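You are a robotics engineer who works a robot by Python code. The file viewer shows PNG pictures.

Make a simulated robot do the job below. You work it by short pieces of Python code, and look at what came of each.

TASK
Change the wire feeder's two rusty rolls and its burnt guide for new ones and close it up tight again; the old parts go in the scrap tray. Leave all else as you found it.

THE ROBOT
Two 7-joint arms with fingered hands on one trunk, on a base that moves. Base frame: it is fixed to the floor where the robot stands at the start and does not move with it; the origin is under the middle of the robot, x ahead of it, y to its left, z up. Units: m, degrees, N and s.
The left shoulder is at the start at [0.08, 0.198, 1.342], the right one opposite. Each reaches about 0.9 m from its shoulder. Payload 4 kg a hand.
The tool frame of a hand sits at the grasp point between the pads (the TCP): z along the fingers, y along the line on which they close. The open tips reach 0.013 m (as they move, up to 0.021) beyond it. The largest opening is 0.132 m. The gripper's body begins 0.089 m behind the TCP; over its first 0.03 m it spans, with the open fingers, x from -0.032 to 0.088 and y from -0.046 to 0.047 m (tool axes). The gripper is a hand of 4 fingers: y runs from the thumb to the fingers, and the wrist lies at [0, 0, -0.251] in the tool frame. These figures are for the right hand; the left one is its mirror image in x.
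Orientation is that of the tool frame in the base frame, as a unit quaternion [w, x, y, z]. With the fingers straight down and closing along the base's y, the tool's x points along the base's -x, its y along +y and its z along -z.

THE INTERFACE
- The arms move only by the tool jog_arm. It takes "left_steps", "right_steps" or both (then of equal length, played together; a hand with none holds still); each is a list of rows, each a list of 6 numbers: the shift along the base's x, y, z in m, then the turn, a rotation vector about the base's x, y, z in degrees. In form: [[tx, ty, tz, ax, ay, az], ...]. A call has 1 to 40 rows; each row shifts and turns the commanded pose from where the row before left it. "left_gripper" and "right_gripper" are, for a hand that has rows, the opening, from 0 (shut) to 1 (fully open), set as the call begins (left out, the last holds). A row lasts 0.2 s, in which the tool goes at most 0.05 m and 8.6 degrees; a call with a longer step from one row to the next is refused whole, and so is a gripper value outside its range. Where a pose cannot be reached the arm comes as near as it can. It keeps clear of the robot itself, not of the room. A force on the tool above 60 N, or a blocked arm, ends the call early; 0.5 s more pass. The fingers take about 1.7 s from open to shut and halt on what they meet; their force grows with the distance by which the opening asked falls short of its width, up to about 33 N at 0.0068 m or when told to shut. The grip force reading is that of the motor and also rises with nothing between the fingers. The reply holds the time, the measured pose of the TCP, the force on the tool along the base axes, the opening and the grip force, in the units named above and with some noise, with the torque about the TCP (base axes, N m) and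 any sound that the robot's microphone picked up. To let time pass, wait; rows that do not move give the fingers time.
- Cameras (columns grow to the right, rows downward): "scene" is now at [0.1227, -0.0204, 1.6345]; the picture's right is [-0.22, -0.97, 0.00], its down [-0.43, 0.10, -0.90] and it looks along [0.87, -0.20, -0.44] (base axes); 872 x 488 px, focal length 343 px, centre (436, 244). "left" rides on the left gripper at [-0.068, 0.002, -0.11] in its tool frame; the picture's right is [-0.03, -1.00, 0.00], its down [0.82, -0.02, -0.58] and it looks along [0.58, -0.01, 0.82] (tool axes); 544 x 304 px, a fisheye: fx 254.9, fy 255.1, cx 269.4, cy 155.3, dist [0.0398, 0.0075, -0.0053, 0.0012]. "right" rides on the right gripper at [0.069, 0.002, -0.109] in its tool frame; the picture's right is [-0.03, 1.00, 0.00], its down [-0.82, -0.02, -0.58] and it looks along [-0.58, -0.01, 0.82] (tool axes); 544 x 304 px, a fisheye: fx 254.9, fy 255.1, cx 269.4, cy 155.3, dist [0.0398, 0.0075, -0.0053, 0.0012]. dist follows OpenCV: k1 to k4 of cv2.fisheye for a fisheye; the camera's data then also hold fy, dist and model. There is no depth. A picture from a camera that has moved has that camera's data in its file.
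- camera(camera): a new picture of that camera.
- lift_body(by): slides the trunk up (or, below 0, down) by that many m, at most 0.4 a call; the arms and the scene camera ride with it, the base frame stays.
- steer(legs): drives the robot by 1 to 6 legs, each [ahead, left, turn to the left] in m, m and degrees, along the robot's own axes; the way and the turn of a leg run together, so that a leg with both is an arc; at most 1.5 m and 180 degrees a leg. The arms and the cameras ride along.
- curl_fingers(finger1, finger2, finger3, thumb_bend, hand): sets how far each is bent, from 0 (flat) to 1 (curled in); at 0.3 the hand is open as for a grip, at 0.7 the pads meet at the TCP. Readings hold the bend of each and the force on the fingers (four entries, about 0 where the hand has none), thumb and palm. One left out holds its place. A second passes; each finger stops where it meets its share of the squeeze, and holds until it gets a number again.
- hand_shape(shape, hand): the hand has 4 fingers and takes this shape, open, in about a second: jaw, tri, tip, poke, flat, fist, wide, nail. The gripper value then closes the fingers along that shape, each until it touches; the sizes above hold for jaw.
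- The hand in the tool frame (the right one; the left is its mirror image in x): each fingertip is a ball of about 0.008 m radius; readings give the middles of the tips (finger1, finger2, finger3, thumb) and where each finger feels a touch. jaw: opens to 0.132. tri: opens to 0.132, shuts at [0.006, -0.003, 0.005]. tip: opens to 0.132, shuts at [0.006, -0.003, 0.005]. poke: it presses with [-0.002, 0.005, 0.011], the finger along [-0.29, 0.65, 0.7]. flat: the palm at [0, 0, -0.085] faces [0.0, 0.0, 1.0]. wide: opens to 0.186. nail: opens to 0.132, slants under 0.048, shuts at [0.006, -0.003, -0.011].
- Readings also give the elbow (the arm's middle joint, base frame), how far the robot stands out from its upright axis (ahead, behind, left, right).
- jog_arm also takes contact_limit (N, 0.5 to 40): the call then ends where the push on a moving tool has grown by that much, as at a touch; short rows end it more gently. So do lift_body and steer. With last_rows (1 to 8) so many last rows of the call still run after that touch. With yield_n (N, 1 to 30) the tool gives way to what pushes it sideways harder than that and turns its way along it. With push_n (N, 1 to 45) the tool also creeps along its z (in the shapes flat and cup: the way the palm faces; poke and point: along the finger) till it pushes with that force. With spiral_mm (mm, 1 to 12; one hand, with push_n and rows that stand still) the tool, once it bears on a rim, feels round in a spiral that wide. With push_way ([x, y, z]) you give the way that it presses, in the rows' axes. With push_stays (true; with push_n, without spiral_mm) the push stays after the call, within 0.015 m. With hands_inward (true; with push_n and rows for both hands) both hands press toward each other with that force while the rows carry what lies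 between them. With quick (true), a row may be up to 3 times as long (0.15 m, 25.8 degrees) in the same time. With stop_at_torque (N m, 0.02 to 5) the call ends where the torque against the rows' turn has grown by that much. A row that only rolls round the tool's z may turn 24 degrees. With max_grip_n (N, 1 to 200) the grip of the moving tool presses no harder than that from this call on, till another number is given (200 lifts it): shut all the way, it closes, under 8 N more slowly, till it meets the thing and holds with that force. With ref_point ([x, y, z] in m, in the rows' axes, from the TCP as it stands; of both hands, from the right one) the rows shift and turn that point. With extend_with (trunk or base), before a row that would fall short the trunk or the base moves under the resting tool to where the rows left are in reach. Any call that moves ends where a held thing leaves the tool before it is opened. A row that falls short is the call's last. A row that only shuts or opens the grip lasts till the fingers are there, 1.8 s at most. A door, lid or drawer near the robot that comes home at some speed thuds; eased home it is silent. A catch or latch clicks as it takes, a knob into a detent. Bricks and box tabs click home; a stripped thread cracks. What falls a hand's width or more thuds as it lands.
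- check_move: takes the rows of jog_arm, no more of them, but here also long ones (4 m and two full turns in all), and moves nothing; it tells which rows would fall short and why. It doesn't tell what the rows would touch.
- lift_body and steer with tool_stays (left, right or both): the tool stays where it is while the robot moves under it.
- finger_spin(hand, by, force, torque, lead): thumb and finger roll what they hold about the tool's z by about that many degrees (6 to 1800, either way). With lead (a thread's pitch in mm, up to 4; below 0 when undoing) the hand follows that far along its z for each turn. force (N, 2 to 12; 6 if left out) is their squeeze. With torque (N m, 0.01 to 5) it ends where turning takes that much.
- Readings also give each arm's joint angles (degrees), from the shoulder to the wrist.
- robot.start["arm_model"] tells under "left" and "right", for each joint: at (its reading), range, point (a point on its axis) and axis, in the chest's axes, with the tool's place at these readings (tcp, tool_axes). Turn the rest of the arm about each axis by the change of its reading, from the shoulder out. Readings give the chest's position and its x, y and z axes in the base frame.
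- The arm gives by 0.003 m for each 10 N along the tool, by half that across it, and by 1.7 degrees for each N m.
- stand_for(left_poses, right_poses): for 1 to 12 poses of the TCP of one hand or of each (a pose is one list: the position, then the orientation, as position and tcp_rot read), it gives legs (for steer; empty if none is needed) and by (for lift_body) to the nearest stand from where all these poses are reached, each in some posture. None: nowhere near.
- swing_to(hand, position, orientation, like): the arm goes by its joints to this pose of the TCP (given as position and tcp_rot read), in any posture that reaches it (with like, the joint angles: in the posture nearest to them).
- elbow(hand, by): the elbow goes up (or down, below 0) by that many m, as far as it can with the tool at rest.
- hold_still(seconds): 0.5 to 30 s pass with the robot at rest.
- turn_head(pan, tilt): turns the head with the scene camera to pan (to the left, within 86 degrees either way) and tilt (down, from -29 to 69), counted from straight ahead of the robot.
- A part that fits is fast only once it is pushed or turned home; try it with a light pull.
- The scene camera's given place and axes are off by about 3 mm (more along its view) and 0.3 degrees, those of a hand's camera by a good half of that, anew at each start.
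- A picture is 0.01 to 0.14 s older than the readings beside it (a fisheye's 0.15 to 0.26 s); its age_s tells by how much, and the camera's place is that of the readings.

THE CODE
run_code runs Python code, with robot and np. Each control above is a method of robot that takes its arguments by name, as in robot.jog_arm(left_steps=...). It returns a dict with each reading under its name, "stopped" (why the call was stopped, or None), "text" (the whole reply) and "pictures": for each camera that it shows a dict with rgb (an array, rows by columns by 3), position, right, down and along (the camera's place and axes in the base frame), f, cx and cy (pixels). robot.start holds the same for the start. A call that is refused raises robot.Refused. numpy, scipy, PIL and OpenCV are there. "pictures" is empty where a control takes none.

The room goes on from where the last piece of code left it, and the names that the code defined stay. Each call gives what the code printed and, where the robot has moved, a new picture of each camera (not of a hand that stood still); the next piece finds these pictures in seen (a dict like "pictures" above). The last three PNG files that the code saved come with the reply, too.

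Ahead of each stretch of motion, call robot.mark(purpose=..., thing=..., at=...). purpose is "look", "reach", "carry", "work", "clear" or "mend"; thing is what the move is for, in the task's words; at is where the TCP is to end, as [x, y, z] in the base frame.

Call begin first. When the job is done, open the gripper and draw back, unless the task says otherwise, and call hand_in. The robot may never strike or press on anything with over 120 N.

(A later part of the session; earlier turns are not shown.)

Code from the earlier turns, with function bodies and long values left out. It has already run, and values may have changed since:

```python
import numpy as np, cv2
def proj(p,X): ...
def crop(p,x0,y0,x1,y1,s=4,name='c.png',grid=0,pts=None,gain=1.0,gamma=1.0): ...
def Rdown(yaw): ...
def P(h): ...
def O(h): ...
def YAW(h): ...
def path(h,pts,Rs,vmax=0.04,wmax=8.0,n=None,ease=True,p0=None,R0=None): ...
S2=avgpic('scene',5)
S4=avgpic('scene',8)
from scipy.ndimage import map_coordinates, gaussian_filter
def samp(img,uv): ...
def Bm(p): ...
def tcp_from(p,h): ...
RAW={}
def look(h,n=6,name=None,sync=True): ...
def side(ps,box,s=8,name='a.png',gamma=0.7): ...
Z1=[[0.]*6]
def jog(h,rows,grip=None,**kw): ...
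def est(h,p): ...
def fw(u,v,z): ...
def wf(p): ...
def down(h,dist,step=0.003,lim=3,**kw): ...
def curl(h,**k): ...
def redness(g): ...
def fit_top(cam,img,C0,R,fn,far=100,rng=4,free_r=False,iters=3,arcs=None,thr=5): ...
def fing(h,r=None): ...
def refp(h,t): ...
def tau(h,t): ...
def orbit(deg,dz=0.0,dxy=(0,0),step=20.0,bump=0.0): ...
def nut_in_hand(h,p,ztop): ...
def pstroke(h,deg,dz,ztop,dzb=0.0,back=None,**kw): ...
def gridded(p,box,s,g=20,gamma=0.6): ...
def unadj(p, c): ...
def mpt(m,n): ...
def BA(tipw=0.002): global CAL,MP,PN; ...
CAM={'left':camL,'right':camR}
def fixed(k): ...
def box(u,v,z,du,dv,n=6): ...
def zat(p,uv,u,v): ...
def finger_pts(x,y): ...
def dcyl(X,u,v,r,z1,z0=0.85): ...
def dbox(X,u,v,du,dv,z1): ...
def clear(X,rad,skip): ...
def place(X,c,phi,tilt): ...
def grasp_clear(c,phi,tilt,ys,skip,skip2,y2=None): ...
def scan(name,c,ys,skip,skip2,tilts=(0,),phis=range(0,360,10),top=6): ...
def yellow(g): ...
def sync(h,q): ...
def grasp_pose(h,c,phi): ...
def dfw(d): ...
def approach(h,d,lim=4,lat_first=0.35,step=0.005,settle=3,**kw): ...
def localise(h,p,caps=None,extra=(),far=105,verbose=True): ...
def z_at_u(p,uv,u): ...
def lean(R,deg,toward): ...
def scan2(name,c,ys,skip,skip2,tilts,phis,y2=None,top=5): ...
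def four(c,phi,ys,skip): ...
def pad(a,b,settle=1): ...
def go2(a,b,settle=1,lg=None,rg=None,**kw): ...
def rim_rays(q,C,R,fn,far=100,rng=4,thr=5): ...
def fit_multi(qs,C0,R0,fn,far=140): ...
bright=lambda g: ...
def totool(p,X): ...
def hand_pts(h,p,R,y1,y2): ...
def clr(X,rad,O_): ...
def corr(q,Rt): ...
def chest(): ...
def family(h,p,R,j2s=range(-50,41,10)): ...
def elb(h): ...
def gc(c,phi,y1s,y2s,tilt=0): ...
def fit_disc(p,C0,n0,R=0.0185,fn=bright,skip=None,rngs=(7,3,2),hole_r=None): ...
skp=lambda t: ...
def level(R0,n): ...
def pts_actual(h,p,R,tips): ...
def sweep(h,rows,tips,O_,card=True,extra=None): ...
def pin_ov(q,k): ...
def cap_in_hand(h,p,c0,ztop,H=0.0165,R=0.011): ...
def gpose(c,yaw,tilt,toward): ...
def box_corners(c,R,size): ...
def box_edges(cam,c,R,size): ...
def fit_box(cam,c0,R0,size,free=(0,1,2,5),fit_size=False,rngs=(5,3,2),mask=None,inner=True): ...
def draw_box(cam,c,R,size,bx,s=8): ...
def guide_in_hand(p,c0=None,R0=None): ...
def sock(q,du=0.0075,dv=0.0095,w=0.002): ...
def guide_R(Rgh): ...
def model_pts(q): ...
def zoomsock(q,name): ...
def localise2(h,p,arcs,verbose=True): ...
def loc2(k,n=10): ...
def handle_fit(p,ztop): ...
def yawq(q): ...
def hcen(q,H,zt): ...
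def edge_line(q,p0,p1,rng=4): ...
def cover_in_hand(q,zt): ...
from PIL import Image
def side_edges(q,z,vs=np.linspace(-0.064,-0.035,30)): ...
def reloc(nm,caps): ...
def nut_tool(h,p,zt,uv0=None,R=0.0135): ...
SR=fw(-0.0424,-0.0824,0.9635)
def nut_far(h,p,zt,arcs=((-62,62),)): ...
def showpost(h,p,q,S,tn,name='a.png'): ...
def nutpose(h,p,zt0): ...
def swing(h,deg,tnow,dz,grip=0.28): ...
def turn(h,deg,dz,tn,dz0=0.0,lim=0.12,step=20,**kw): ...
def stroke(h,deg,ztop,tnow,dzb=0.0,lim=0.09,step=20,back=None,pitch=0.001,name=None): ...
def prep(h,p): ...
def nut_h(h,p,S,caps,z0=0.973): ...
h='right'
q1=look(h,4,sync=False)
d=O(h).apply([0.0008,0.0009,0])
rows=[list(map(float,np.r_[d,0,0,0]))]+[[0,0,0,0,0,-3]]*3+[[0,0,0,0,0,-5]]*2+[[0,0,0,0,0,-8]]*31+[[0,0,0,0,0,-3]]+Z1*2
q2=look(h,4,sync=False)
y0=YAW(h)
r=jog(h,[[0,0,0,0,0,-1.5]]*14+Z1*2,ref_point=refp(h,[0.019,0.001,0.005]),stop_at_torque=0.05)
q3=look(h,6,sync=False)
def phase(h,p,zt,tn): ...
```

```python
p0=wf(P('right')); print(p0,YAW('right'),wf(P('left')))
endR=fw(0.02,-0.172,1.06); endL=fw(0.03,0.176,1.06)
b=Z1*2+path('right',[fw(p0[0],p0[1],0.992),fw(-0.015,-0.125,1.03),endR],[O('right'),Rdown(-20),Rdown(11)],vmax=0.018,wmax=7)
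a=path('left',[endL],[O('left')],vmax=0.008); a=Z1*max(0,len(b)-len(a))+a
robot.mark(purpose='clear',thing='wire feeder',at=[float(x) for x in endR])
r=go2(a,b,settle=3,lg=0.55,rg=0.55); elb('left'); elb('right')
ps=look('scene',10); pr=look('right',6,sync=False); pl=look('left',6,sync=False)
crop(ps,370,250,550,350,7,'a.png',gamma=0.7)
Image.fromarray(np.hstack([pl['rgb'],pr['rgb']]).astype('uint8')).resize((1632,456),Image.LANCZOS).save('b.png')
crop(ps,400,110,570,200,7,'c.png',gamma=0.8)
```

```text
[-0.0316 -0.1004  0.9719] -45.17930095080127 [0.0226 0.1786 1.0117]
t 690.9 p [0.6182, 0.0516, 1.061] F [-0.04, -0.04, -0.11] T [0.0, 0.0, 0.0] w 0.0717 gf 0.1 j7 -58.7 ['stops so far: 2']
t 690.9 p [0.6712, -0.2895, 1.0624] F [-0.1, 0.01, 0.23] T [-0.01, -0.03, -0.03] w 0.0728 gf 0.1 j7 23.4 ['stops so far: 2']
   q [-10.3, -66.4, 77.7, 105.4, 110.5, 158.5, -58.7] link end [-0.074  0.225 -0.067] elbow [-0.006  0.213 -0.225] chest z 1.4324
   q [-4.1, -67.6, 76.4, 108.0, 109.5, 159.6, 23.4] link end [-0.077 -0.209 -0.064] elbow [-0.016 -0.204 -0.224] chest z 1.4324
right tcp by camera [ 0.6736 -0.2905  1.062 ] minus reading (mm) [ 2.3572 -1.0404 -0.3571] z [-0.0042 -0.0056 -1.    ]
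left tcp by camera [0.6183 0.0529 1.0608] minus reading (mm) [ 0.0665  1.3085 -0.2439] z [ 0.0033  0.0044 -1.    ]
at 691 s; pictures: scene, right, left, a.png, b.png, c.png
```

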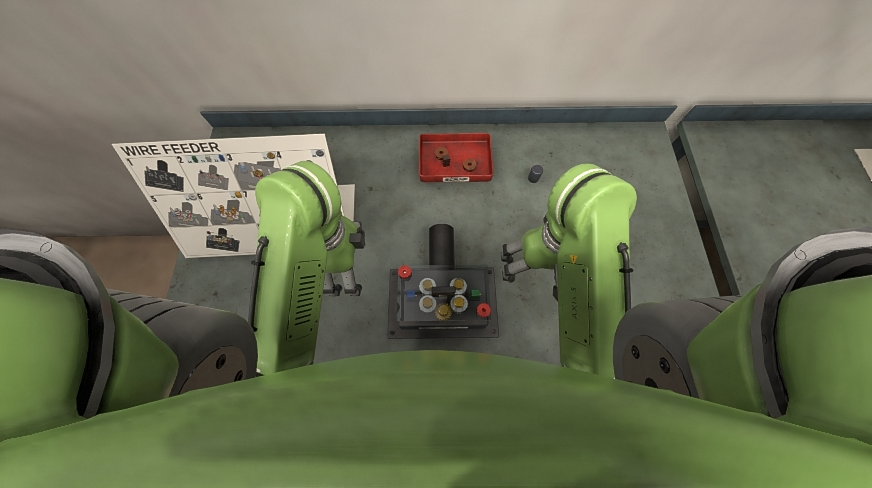

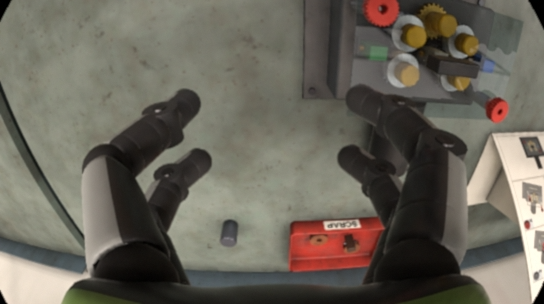

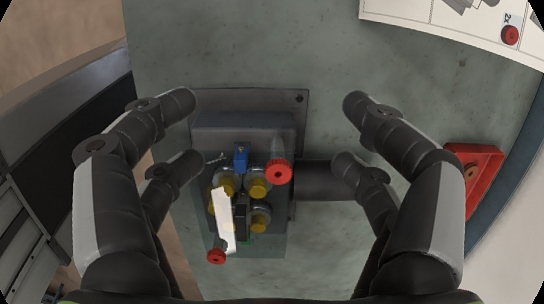

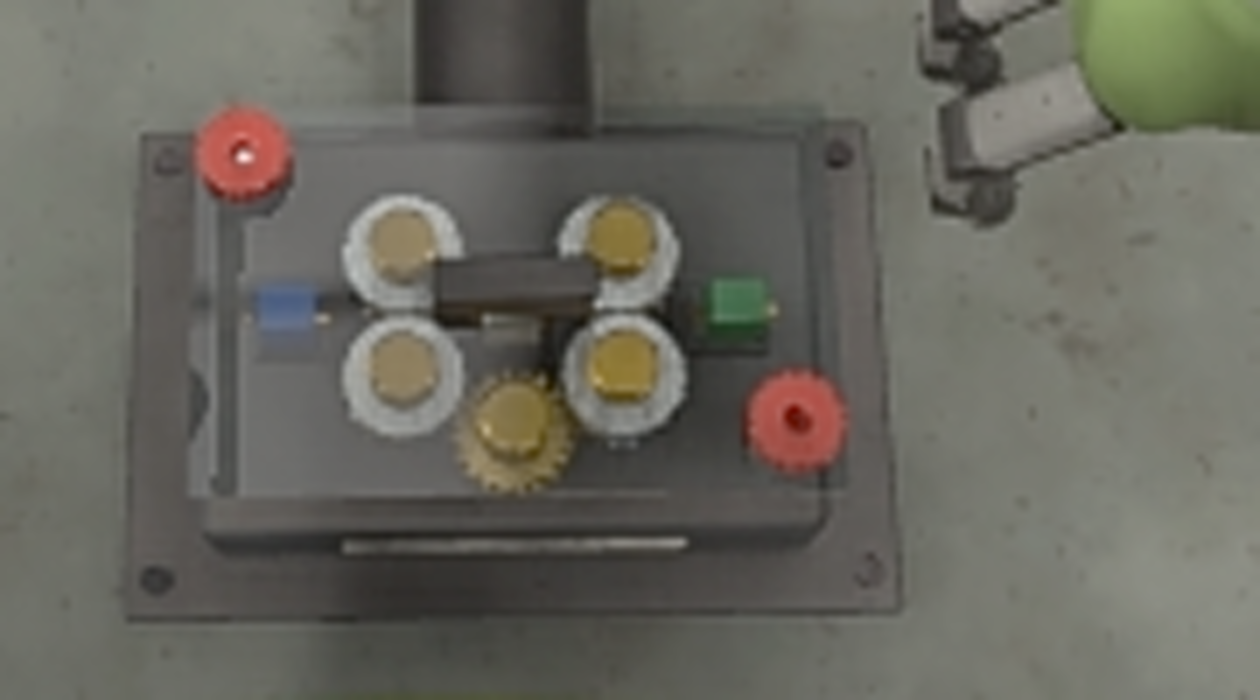

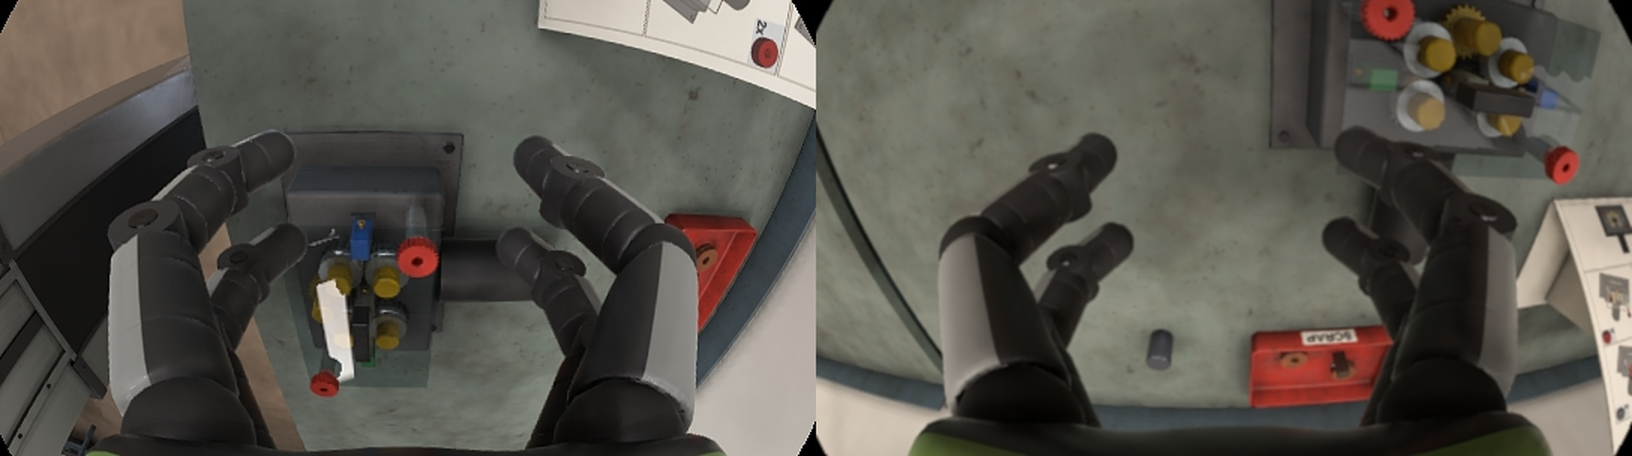

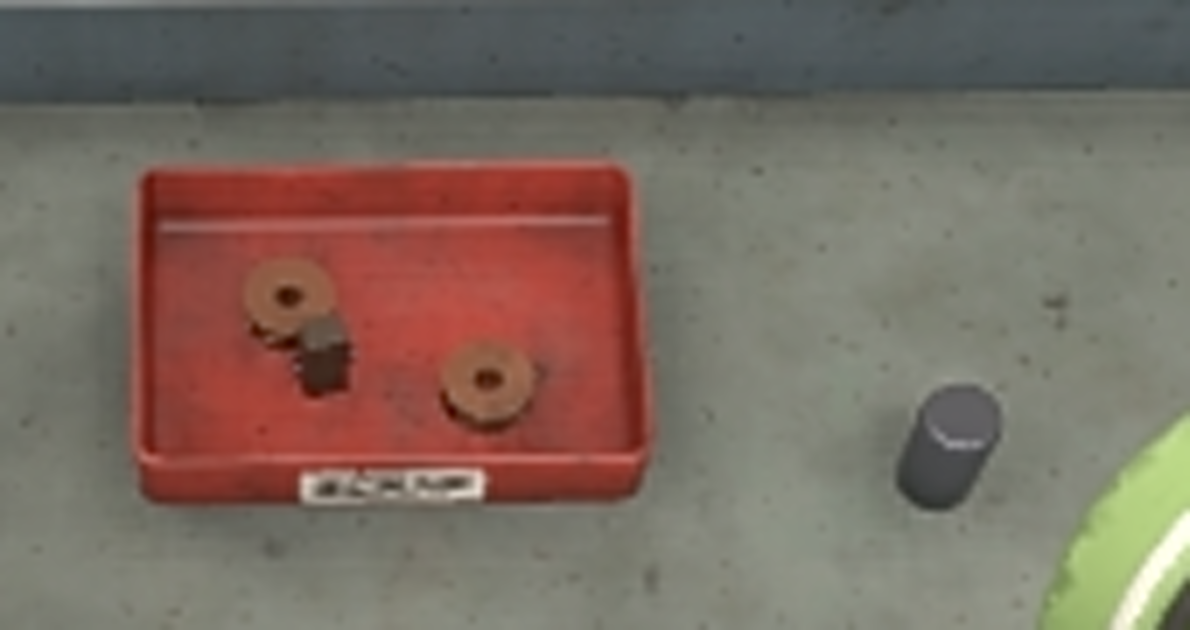

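```python
s0=robot.start['pictures']['scene']
Image.fromarray(s0['rgb']).save('a.png')
for nm in ('S1','S2','S3','S4','S5','S6','S7'):
    print(nm,globals()[nm]['position'],globals()[nm]['along'])
crop(ps,105,125,345,265,6,'b.png',gamma=0.9)
Image.fromarray(np.vstack([S2['rgb'].astype('uint8'),S4['rgb'].astype('uint8')])).save('c.png')
```

```text
S1 [0.1083 0.0001 1.5962] [ 0.6154  0.0001 -0.7882]
S2 [0.1084 0.0001 1.6776] [ 0.6154  0.0002 -0.7883]
S3 [0.1051 0.     1.683 ] [ 0.6169  0.0002 -0.787 ]
S4 [ 0.4544 -0.1423  1.6636] [ 0.3568  0.0651 -0.9319]
S5 [ 0.4547 -0.1424  1.6678] [ 0.3567  0.0651 -0.9319]
S6 [ 0.456  -0.1428  1.6485] [ 0.356   0.0653 -0.9322]
S7 [ 0.4562 -0.1442  1.6714] [ 0.3516  0.0649 -0.9339]
at 691 s; pictures: a.png, b.png, c.png
```

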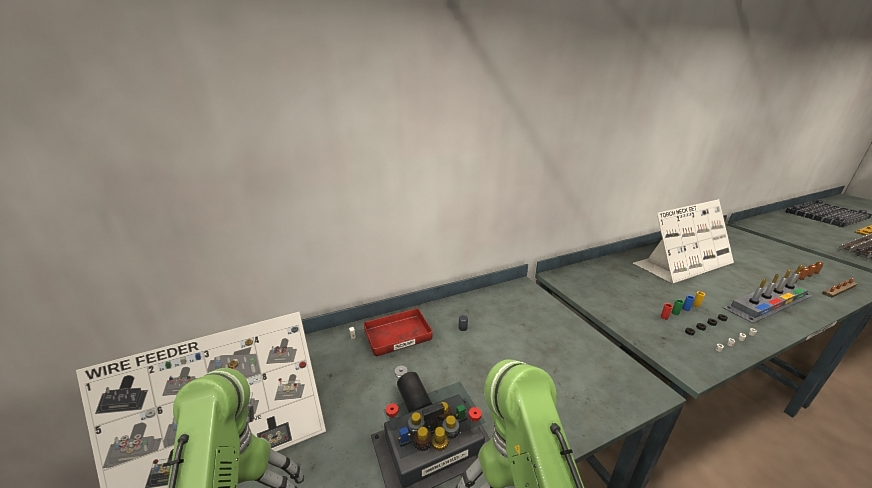

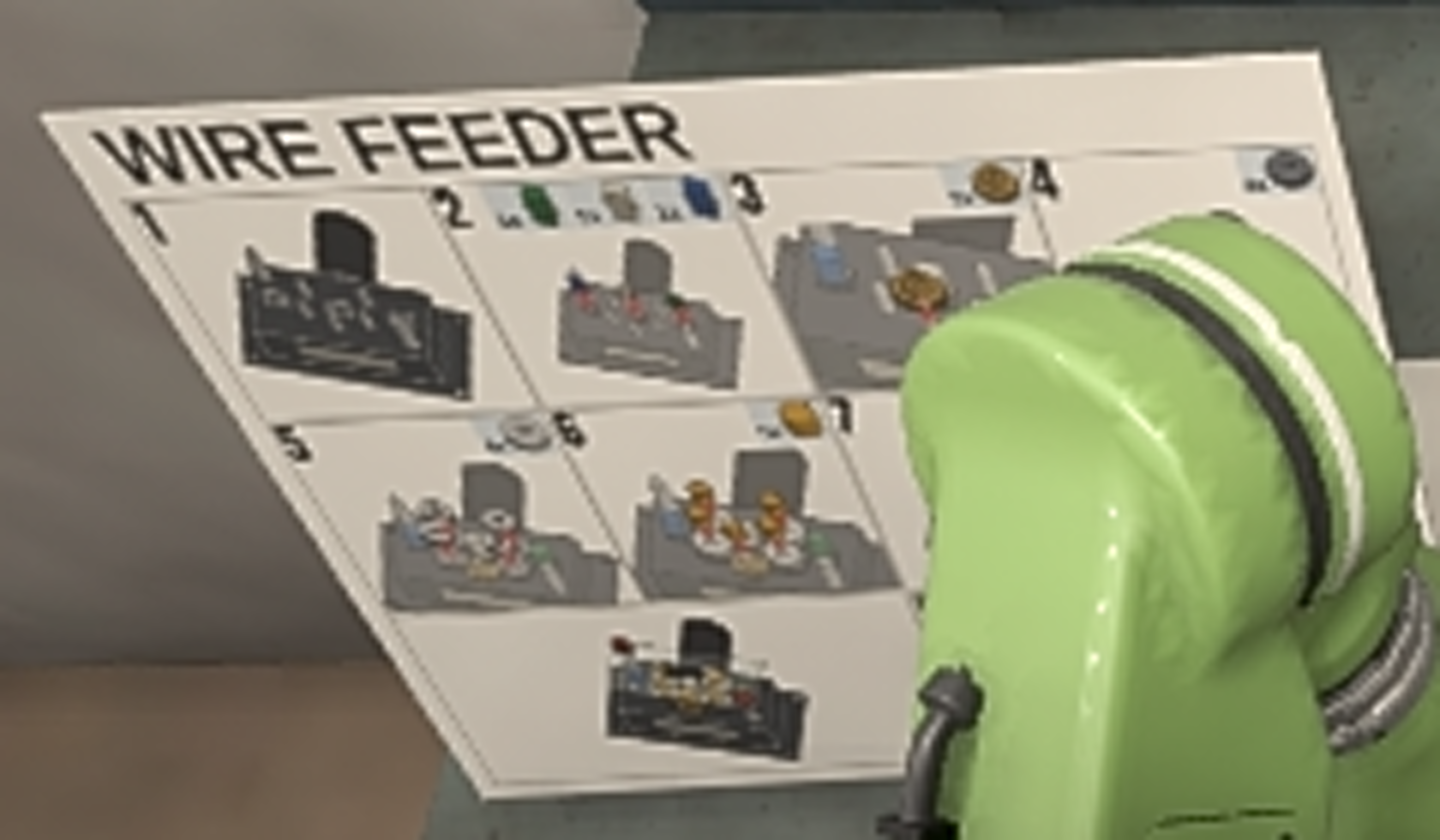

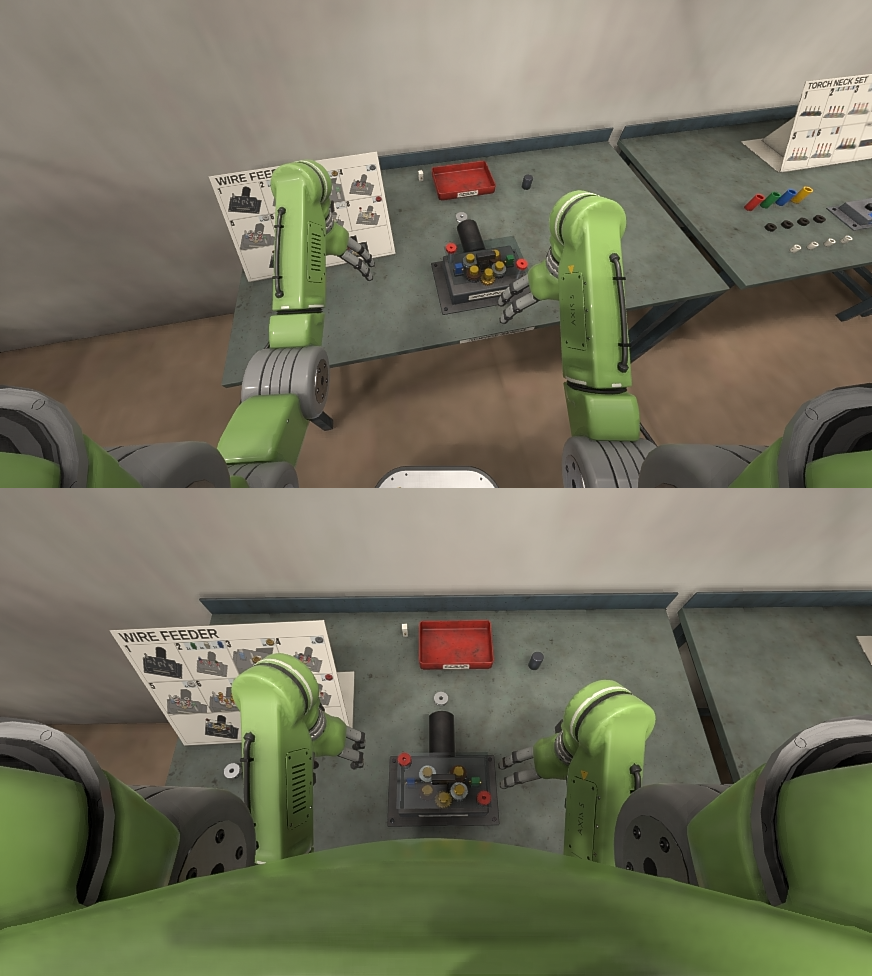

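Request:
hand_in()

```text
Handed in.
```

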